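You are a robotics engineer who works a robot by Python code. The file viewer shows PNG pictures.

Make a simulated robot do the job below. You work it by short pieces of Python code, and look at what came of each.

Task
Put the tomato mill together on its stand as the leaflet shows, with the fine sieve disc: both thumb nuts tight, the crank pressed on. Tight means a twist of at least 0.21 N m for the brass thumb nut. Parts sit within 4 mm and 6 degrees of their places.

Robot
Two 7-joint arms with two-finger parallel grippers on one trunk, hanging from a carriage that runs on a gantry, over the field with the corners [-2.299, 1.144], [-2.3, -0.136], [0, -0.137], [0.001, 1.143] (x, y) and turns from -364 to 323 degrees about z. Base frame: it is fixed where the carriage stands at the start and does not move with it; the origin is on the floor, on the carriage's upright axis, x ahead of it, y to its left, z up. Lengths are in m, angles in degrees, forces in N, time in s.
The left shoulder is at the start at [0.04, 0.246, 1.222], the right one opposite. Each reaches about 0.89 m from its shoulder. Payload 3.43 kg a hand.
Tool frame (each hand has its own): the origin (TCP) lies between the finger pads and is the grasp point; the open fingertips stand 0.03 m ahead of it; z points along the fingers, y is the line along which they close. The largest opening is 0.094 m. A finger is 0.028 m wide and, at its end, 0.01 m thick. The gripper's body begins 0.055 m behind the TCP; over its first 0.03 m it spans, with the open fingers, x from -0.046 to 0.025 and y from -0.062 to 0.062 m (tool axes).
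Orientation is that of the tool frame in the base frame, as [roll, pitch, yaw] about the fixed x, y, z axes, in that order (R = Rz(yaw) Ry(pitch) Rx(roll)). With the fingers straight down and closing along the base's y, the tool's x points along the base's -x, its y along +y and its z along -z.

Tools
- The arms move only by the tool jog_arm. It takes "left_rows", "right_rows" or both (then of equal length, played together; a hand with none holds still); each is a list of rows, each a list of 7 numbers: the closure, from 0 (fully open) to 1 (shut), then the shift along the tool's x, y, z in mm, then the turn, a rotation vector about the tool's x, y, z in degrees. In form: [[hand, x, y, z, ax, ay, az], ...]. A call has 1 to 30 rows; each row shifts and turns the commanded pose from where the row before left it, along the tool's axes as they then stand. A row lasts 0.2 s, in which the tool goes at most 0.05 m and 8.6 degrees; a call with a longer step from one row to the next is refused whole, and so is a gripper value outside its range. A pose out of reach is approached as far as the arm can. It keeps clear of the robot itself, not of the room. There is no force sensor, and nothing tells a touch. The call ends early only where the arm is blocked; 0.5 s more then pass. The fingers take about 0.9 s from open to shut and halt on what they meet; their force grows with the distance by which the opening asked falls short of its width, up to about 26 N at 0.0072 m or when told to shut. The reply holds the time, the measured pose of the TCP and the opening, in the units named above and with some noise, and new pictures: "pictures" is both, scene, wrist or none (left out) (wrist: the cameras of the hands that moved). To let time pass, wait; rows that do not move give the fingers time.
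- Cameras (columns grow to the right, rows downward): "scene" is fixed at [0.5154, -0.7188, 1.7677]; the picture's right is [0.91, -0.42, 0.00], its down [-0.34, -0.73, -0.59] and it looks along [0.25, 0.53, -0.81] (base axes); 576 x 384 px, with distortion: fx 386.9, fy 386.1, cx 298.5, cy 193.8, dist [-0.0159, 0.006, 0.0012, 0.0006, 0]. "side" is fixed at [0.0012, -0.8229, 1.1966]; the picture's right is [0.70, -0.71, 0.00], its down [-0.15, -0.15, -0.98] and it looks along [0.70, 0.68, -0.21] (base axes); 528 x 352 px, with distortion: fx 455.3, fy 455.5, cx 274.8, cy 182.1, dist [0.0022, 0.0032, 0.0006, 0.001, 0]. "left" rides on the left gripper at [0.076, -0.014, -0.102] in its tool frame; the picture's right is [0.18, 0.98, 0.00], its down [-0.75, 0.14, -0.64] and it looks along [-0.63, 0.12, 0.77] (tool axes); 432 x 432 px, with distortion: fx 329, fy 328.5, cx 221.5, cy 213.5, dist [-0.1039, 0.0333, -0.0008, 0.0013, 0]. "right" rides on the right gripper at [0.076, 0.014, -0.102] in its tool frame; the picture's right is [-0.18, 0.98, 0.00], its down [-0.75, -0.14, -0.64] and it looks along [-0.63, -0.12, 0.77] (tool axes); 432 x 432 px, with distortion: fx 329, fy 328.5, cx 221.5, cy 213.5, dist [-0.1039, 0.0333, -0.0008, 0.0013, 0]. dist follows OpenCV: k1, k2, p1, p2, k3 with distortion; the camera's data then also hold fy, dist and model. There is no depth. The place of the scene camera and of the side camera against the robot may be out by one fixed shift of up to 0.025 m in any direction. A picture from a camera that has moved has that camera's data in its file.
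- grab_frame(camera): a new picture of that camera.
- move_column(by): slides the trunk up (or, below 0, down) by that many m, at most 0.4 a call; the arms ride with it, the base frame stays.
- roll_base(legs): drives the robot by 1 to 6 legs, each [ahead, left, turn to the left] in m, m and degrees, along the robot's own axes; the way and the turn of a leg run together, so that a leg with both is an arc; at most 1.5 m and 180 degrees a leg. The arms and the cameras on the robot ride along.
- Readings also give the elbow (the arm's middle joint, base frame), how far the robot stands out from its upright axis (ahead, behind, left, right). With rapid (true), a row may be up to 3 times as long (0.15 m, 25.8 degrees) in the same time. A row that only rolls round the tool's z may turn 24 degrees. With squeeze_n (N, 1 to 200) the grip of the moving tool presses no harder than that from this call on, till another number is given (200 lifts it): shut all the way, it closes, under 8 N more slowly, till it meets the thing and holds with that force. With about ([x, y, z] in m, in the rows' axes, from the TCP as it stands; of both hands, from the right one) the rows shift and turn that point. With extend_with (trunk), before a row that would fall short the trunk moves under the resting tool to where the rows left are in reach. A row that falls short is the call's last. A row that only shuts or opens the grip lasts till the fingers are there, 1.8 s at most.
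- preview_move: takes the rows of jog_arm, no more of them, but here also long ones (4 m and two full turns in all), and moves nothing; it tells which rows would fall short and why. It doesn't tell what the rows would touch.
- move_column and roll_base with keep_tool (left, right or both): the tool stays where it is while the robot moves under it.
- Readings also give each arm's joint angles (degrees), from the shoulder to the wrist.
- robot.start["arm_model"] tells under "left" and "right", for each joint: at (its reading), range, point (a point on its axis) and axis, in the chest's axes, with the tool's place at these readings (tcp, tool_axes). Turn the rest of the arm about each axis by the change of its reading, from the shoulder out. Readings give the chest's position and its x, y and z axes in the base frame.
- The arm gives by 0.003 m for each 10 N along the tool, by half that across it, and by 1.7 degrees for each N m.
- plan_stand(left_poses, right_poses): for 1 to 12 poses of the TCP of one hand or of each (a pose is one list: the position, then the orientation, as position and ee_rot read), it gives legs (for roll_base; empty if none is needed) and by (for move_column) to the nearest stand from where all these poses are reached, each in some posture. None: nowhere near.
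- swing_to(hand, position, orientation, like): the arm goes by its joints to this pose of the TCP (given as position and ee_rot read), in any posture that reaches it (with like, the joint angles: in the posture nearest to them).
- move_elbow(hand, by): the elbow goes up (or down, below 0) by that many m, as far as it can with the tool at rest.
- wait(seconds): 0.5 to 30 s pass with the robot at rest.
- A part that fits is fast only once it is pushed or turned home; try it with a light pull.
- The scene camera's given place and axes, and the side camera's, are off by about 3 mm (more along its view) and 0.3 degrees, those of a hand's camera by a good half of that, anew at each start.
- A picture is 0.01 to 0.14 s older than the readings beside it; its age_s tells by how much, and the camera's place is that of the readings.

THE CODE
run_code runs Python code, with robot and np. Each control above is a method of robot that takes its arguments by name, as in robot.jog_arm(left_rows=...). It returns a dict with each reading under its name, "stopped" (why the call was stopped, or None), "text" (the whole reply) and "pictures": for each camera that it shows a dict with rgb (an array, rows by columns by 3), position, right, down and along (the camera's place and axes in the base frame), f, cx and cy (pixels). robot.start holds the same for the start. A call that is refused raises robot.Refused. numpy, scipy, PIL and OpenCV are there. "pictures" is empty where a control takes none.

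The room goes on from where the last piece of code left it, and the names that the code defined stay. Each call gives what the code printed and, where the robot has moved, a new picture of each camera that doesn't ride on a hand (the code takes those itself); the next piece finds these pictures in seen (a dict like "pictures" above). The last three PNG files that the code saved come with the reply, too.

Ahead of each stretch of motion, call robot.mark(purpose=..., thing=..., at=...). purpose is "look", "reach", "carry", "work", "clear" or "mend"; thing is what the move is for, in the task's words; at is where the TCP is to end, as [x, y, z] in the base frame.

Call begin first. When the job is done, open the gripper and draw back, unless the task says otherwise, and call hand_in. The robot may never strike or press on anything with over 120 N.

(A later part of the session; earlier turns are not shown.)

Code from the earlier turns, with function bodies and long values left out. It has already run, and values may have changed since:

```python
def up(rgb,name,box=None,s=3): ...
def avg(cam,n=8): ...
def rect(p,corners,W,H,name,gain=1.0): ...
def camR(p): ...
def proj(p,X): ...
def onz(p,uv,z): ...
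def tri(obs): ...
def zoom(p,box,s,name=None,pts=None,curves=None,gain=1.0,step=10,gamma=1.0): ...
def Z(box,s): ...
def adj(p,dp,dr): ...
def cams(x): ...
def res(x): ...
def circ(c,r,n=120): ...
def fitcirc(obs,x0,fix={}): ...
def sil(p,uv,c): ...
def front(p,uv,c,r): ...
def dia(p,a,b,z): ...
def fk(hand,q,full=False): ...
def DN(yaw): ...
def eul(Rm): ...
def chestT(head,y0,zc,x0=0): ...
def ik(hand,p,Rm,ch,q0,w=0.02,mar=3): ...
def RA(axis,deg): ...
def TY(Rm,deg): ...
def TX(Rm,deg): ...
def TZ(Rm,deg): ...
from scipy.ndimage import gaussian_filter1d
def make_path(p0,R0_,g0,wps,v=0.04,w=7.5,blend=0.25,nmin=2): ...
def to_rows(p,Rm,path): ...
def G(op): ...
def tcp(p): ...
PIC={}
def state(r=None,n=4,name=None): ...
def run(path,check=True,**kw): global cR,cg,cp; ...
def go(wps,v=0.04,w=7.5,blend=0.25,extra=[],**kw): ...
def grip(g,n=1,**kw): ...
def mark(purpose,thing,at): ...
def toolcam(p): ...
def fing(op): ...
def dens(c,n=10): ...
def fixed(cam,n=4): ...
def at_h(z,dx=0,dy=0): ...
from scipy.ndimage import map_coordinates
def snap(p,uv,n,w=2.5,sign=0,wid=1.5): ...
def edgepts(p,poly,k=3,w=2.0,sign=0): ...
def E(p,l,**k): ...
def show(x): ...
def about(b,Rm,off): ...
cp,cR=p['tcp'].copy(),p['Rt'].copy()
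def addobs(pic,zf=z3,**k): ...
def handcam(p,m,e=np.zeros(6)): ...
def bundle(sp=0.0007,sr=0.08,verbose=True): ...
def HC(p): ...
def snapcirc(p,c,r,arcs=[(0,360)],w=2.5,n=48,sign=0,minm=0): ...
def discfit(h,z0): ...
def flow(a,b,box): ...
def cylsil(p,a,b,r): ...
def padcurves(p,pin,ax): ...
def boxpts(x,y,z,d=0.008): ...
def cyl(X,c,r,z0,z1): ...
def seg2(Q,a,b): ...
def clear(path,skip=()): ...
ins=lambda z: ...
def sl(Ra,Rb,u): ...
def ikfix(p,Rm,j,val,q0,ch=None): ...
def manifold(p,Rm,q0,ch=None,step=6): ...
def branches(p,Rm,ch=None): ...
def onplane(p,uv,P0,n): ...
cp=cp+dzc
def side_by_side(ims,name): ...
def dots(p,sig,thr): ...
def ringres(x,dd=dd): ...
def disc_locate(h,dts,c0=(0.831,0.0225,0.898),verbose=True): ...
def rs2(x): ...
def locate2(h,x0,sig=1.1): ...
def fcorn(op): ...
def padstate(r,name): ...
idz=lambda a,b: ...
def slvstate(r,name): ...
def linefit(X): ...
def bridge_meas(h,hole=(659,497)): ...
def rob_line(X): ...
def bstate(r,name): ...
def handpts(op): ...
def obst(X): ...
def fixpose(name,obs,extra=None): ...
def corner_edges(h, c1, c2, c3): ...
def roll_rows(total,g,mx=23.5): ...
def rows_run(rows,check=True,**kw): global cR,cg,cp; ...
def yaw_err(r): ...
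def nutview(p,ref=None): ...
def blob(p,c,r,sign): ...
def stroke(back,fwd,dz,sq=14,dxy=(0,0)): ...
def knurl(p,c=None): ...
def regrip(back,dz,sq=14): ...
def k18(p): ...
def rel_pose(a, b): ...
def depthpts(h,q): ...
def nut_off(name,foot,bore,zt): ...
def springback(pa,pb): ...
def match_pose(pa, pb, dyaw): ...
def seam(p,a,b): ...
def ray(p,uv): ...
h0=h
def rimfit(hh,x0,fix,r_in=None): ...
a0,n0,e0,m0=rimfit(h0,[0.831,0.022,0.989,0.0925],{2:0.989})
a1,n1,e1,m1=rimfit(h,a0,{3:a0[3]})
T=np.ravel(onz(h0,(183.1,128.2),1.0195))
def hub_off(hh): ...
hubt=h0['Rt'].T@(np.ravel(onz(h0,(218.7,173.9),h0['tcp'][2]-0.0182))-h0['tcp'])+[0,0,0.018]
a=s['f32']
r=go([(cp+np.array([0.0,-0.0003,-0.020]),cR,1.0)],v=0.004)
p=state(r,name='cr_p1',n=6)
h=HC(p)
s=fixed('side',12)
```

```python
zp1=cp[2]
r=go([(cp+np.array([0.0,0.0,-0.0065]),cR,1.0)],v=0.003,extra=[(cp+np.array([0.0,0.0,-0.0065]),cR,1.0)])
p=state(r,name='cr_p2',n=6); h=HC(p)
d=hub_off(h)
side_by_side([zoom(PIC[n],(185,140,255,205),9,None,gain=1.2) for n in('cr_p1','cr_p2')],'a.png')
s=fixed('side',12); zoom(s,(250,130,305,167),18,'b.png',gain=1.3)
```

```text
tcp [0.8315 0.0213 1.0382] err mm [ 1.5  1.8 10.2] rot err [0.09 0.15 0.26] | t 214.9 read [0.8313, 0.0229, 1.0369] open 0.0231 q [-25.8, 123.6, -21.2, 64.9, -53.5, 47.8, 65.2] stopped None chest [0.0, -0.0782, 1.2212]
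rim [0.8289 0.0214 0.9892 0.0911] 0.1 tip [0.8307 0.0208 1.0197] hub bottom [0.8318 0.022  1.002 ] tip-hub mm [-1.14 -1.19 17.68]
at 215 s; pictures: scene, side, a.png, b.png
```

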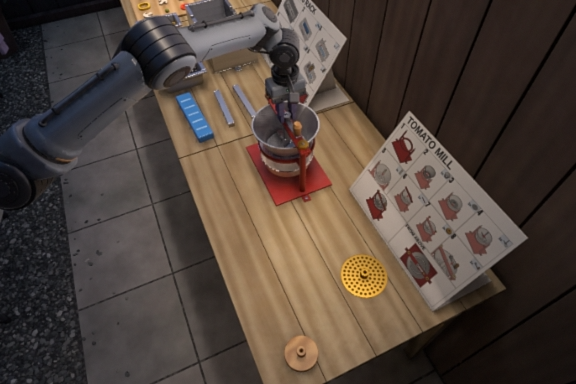

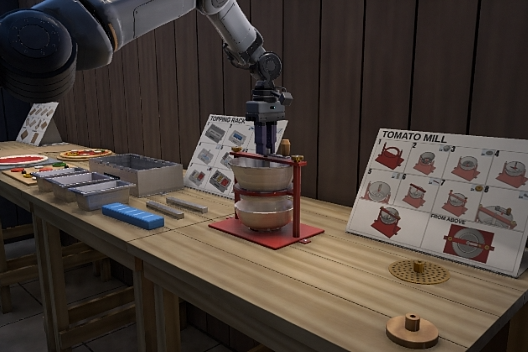

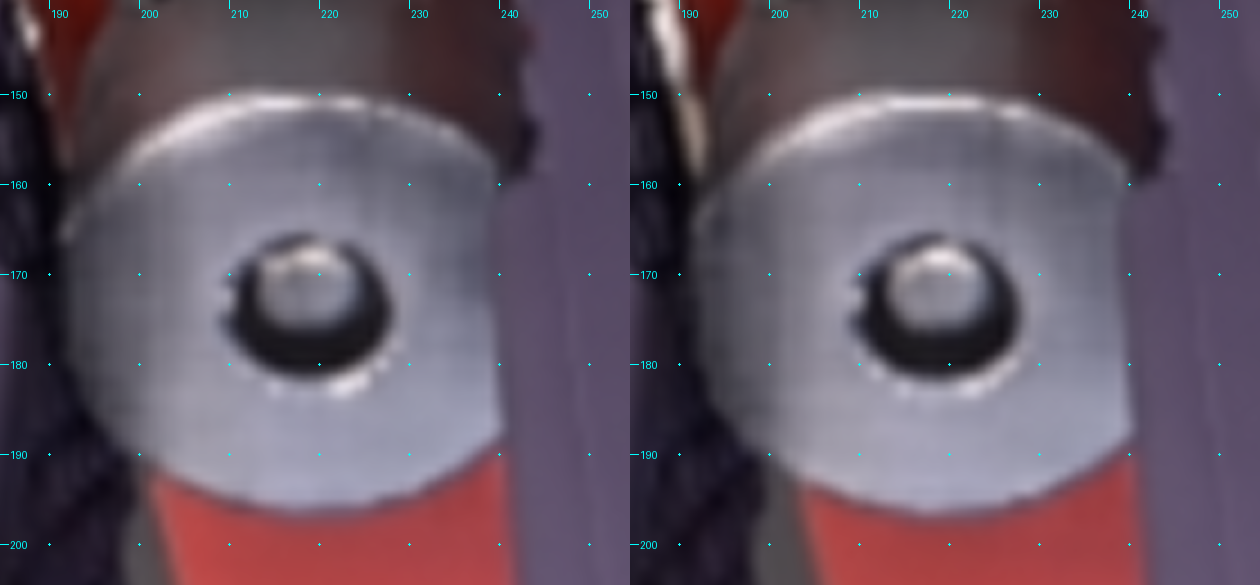

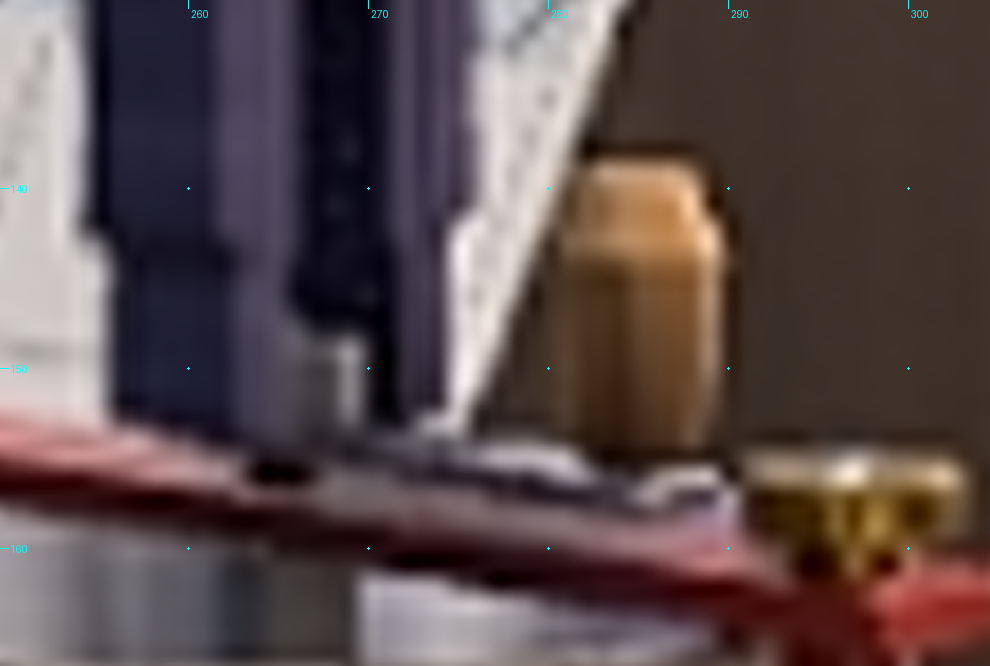

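```python
print(cp)
tg=np.array([cp[0],cp[1],1.0402])
r=go([(tg,cR,1.0)],v=0.004,extra=[(tg,cR,1.0)])
p=state(r,name='cr_pull',n=6); h=HC(p)
d=hub_off(h)
side_by_side([zoom(PIC[n],(185,140,255,205),9,None,gain=1.2) for n in('cr_p2','cr_pull')],'a.png')
s=fixed('side',12); zoom(s,(250,130,305,167),18,'b.png',gain=1.3)
```

```text
[0.83   0.0195 1.028 ]
tcp [0.8307 0.0203 1.0392] err mm [ 0.7  0.8 -1. ] rot err [ 0.02 -0.11  0.16] | t 216.4 read [0.8298, 0.0213, 1.0382] open 0.0231 q [-24.9, 123.7, -21.5, 65.4, -53.9, 47.3, 65.1] stopped None chest [-0.0011, -0.0777, 1.2221]
rim [0.8301 0.0217 0.9892 0.0911] 0.13 tip [0.8319 0.0211 1.0197] hub bottom [0.8312 0.0209 1.003 ] tip-hub mm [ 0.7   0.23 16.74]
at 216 s; pictures: scene, side, a.png, b.png
```

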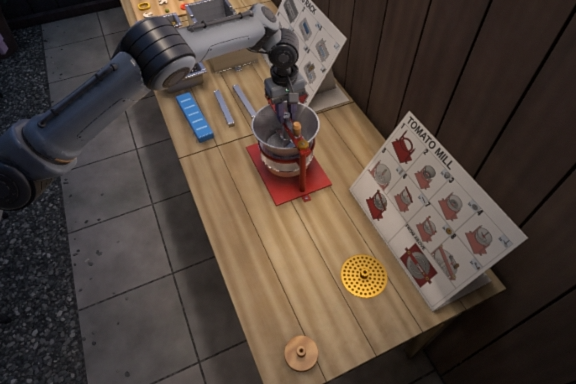

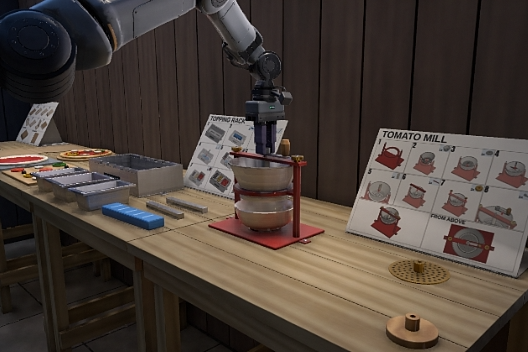

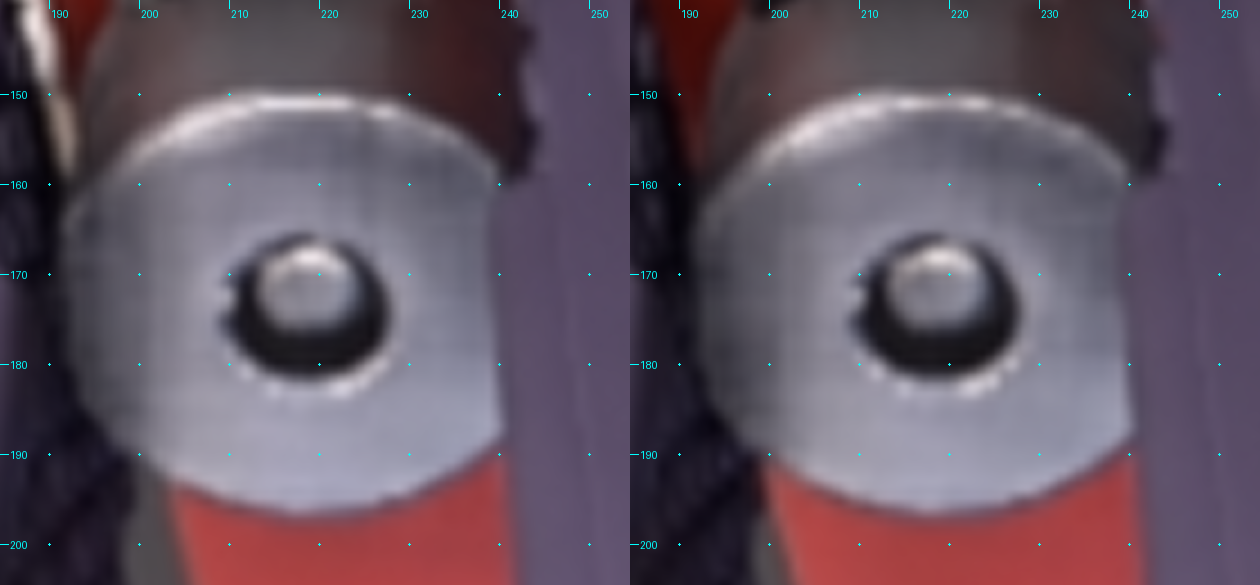

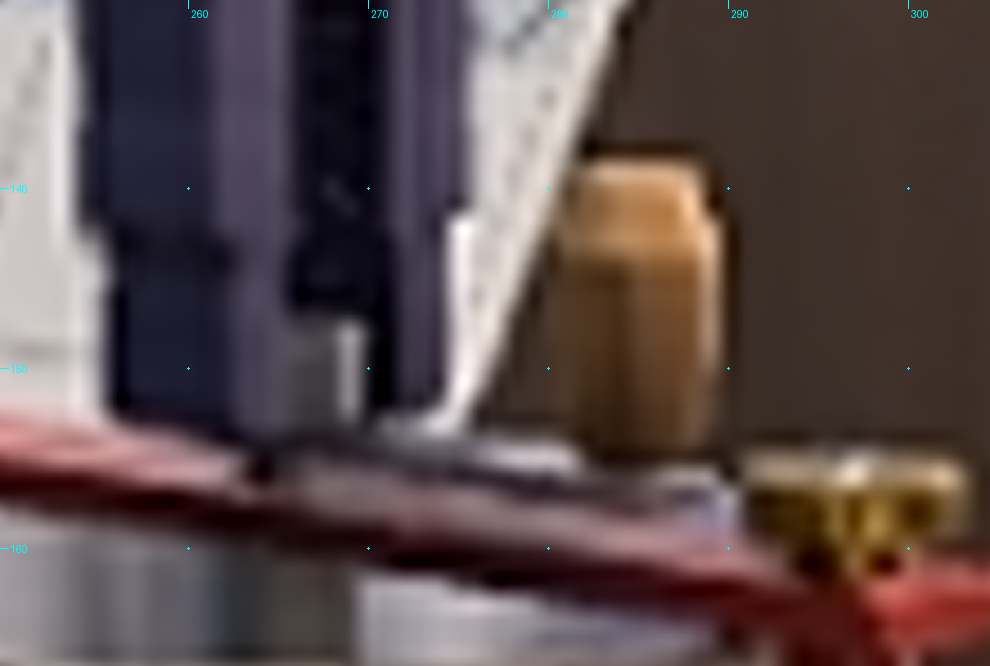

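```python
for n in ('cr_p1','cr_pull'):
    print(n,'tip vs p2',flow(PIC['cr_p2'],PIC[n],(212,166,227,179)),'hub vs p2',flow(PIC['cr_p2'],PIC[n],(205,145,235,157)))
zoom(PIC['cr_pull'],(0,0,432,290),2.4,'a.png',step=40)
```

```text
cr_p1 tip vs p2 [ 0.0894 -0.1417] hub vs p2 [ 0.2041 -0.1116]
cr_pull tip vs p2 [ 0.0662 -0.076 ] hub vs p2 [ 0.1769 -0.1094]
at 216 s; pictures: a.png
```

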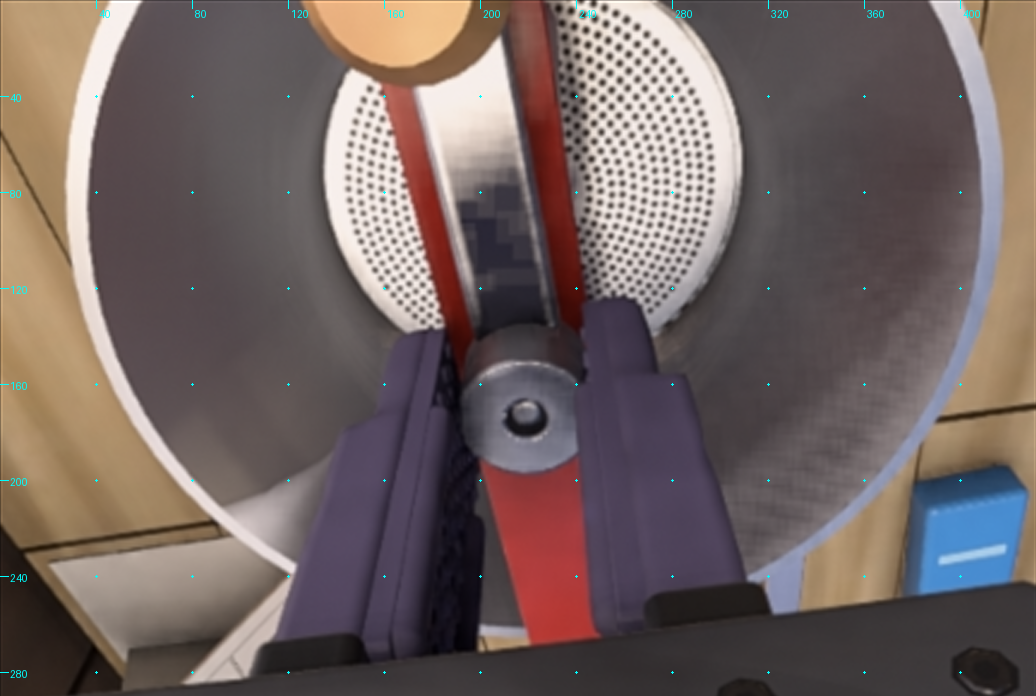

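```python
end=np.array([0.72,0.0,1.19])
mark('clear','crank',list(end))
p0=np.array([cp[0],cp[1],1.0362]); go6=G(0.06)
pre=[((cp+p0)/2,cR,1.0),(p0,cR,1.0),(p0,cR,go6)]
tail=make_path(p0,cR,go6,[(p0+[0,0,0.075],cR,0.0,0.025),(end,cR,0.0)],v=0.04,blend=0.4)
path=pre+tail
clear(path[2:])
print([x[0].round(3).tolist() for x in path])
r=run(path)
p=state(r,name='end',n=6); h=HC(p)
zoom(p,(0,0,432,290),2.4,'a.png',step=400)
s=fixed('side',12); zoom(s,(200,125,320,255),8,'b.png',gain=1.3,step=400)
s2=fixed('scene',12); zoom(s2,(235,85,345,210),8,'c.png',gain=1.2,step=400)
```

```text
{('fing', 'bridge'): (0.0168, 0), ('fing', 'shaft'): (0.0253, 0)}
[[0.83, 0.019, 1.038], [0.83, 0.019, 1.036], [0.83, 0.019, 1.036], [0.83, 0.019, 1.042], [0.83, 0.019, 1.059], [0.828, 0.019, 1.082], [0.821, 0.018, 1.104], [0.804, 0.015, 1.126], [0.778, 0.01, 1.148], [0.749, 0.005, 1.169], [0.727, 0.001, 1.185], [0.72, 0.0, 1.19]]
tcp [0.721  0.     1.1913] err mm [1.  0.  1.3] rot err [ 0.15 -0.15  0.33] | t 219.6 read [0.7207, 0.0003, 1.1906] open 0.0937 q [4.2, 140.8, -30.1, 89.2, -67.0, 51.0, 66.3] stopped None chest [0.0, -0.0789, 1.2207]
at 220 s; pictures: scene, side, a.png, b.png, c.png
```

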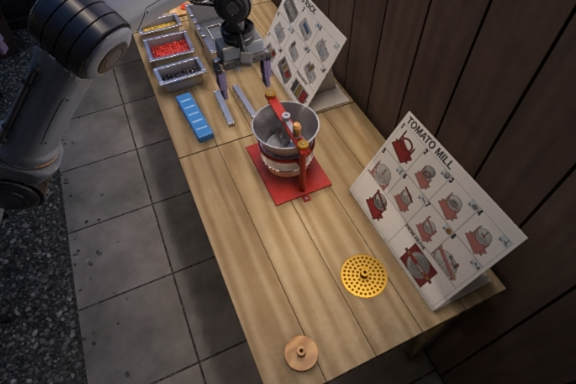

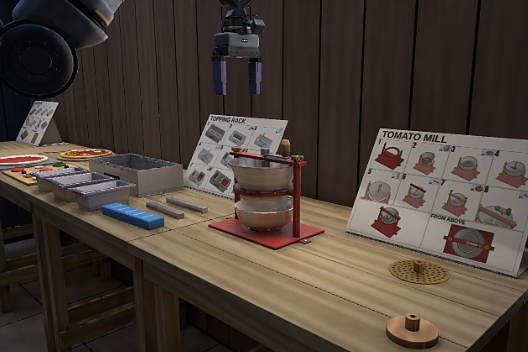

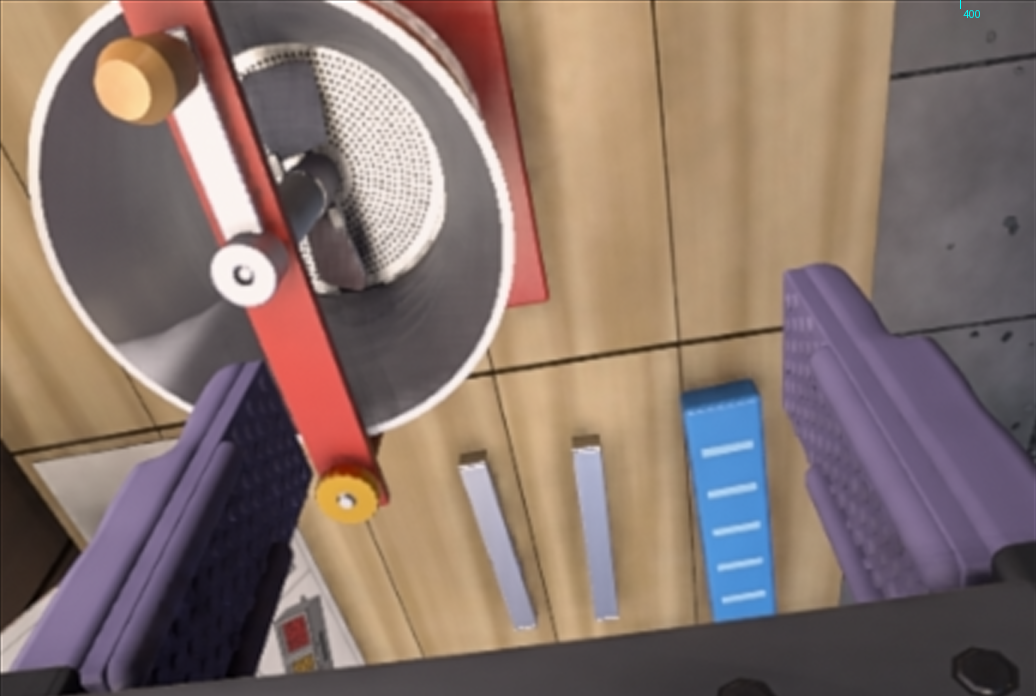

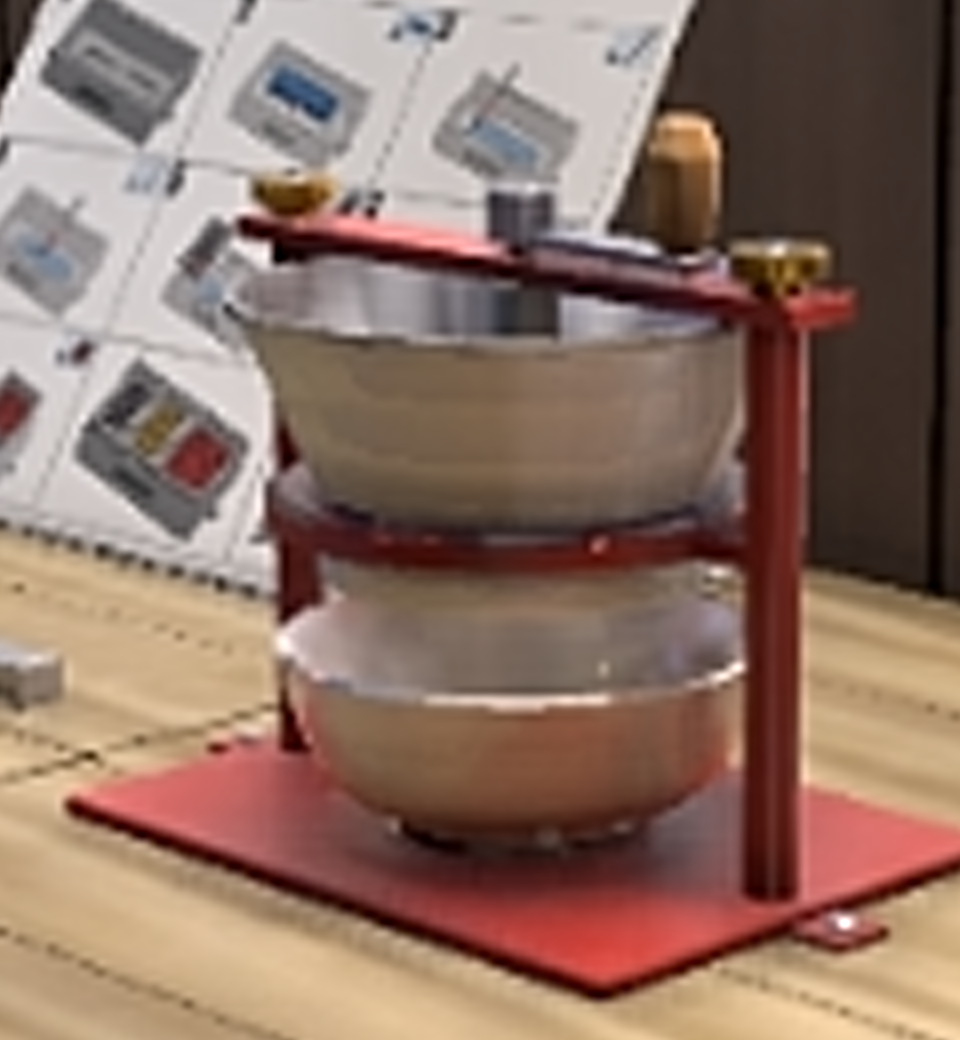

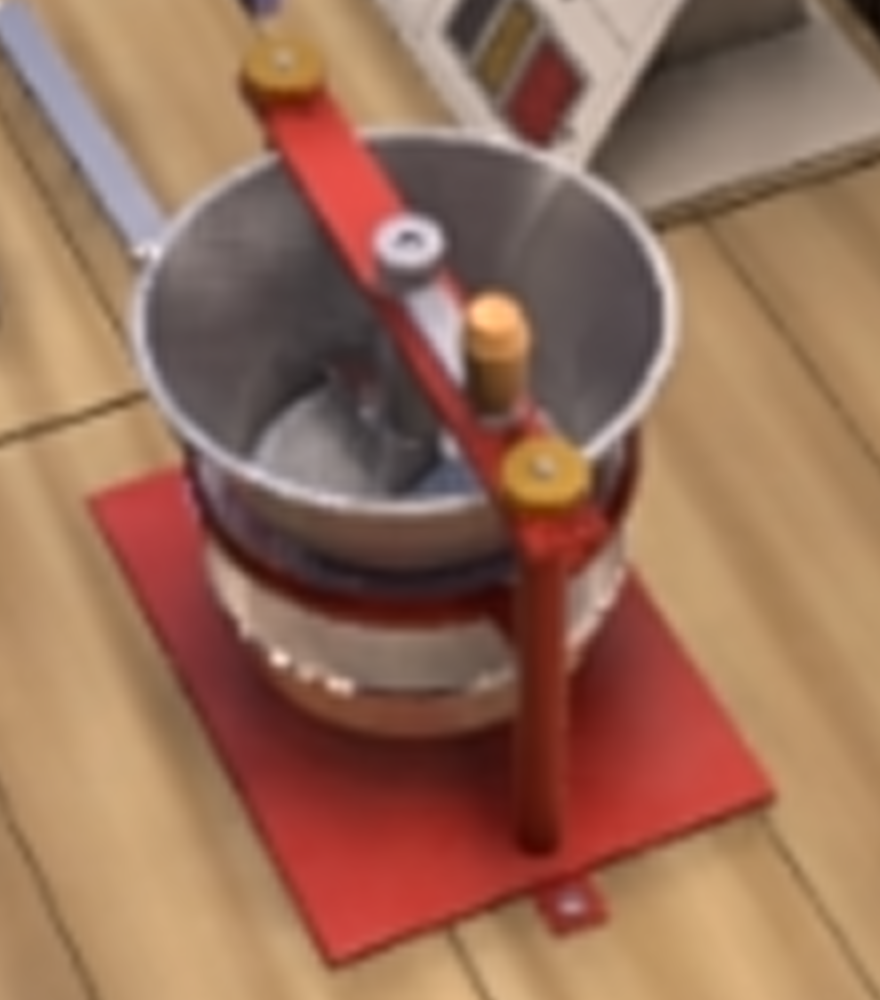

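```python
zoom(s,(342,122,528,282),6,'a.png',gain=1.4,step=1000)
st=robot.start['pictures']
from PIL import Image
A=st['scene']['rgb']; B=s2['rgb']
Image.fromarray(np.hstack([A[:,110:540],B[:,110:540]])).resize((1720,768),Image.LANCZOS).save('b.png')
c=np.ravel(onz(h,(101.5,113.5),1.021)); k=np.ravel(onz(h,(51,35.5),1.049)); print('hub',c.round(4),'knob',k.round(4),np.degrees(np.arctan2(*(k-c)[1::-1])))
```

```text
hub [0.8303 0.0193 1.021 ] knob [ 0.8301 -0.0514  1.049 ] -90.12233468744012
at 220 s; pictures: a.png, b.png
```

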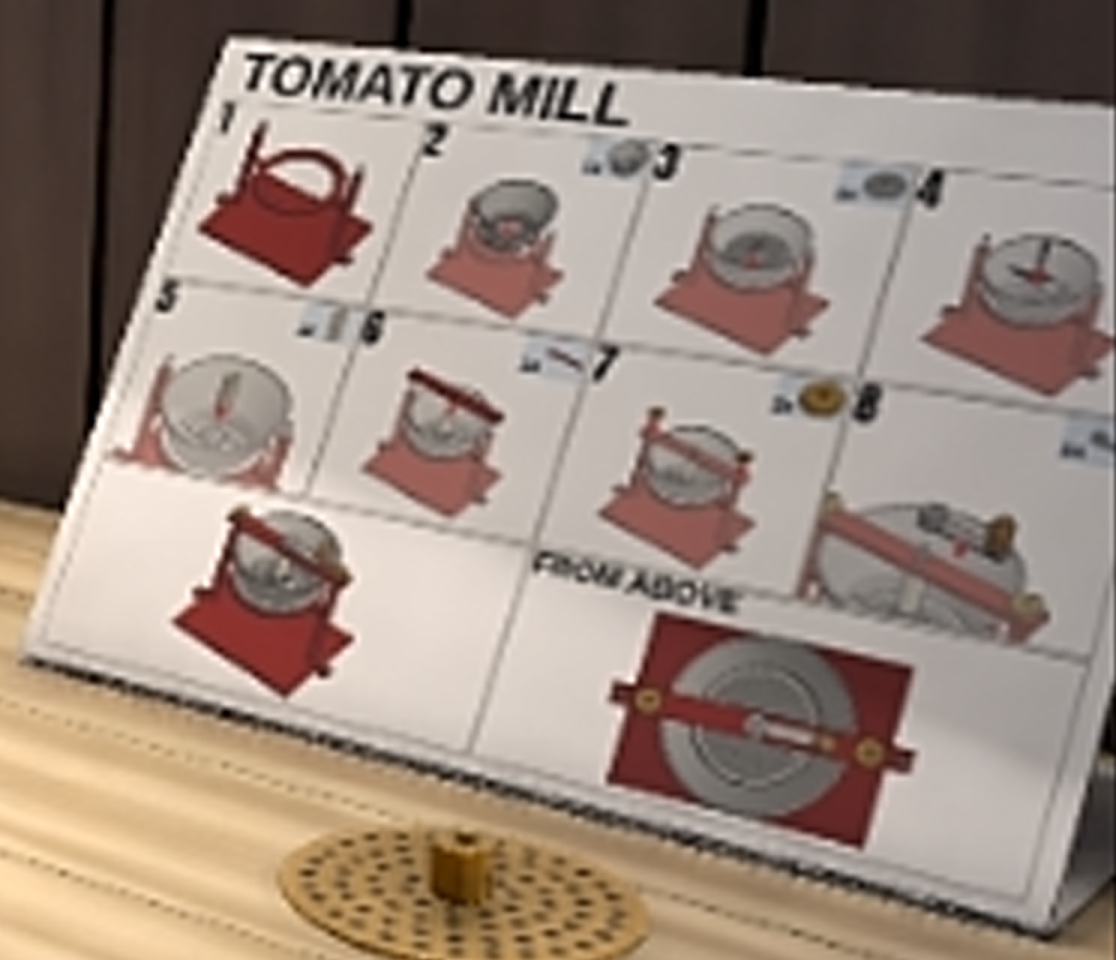

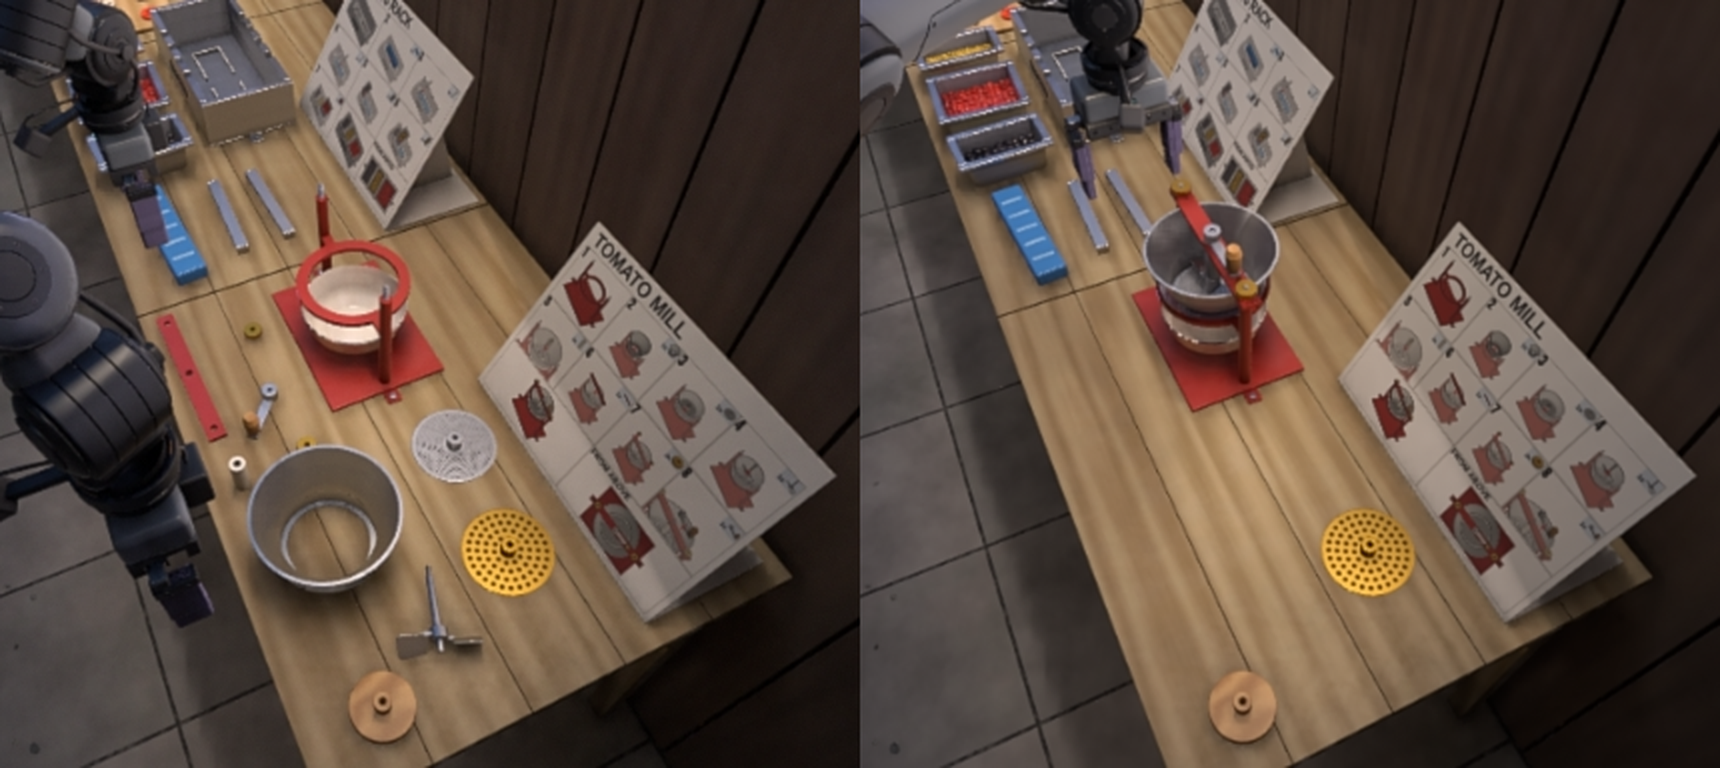

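Request:
hand_in()

```text
Handed in.
```

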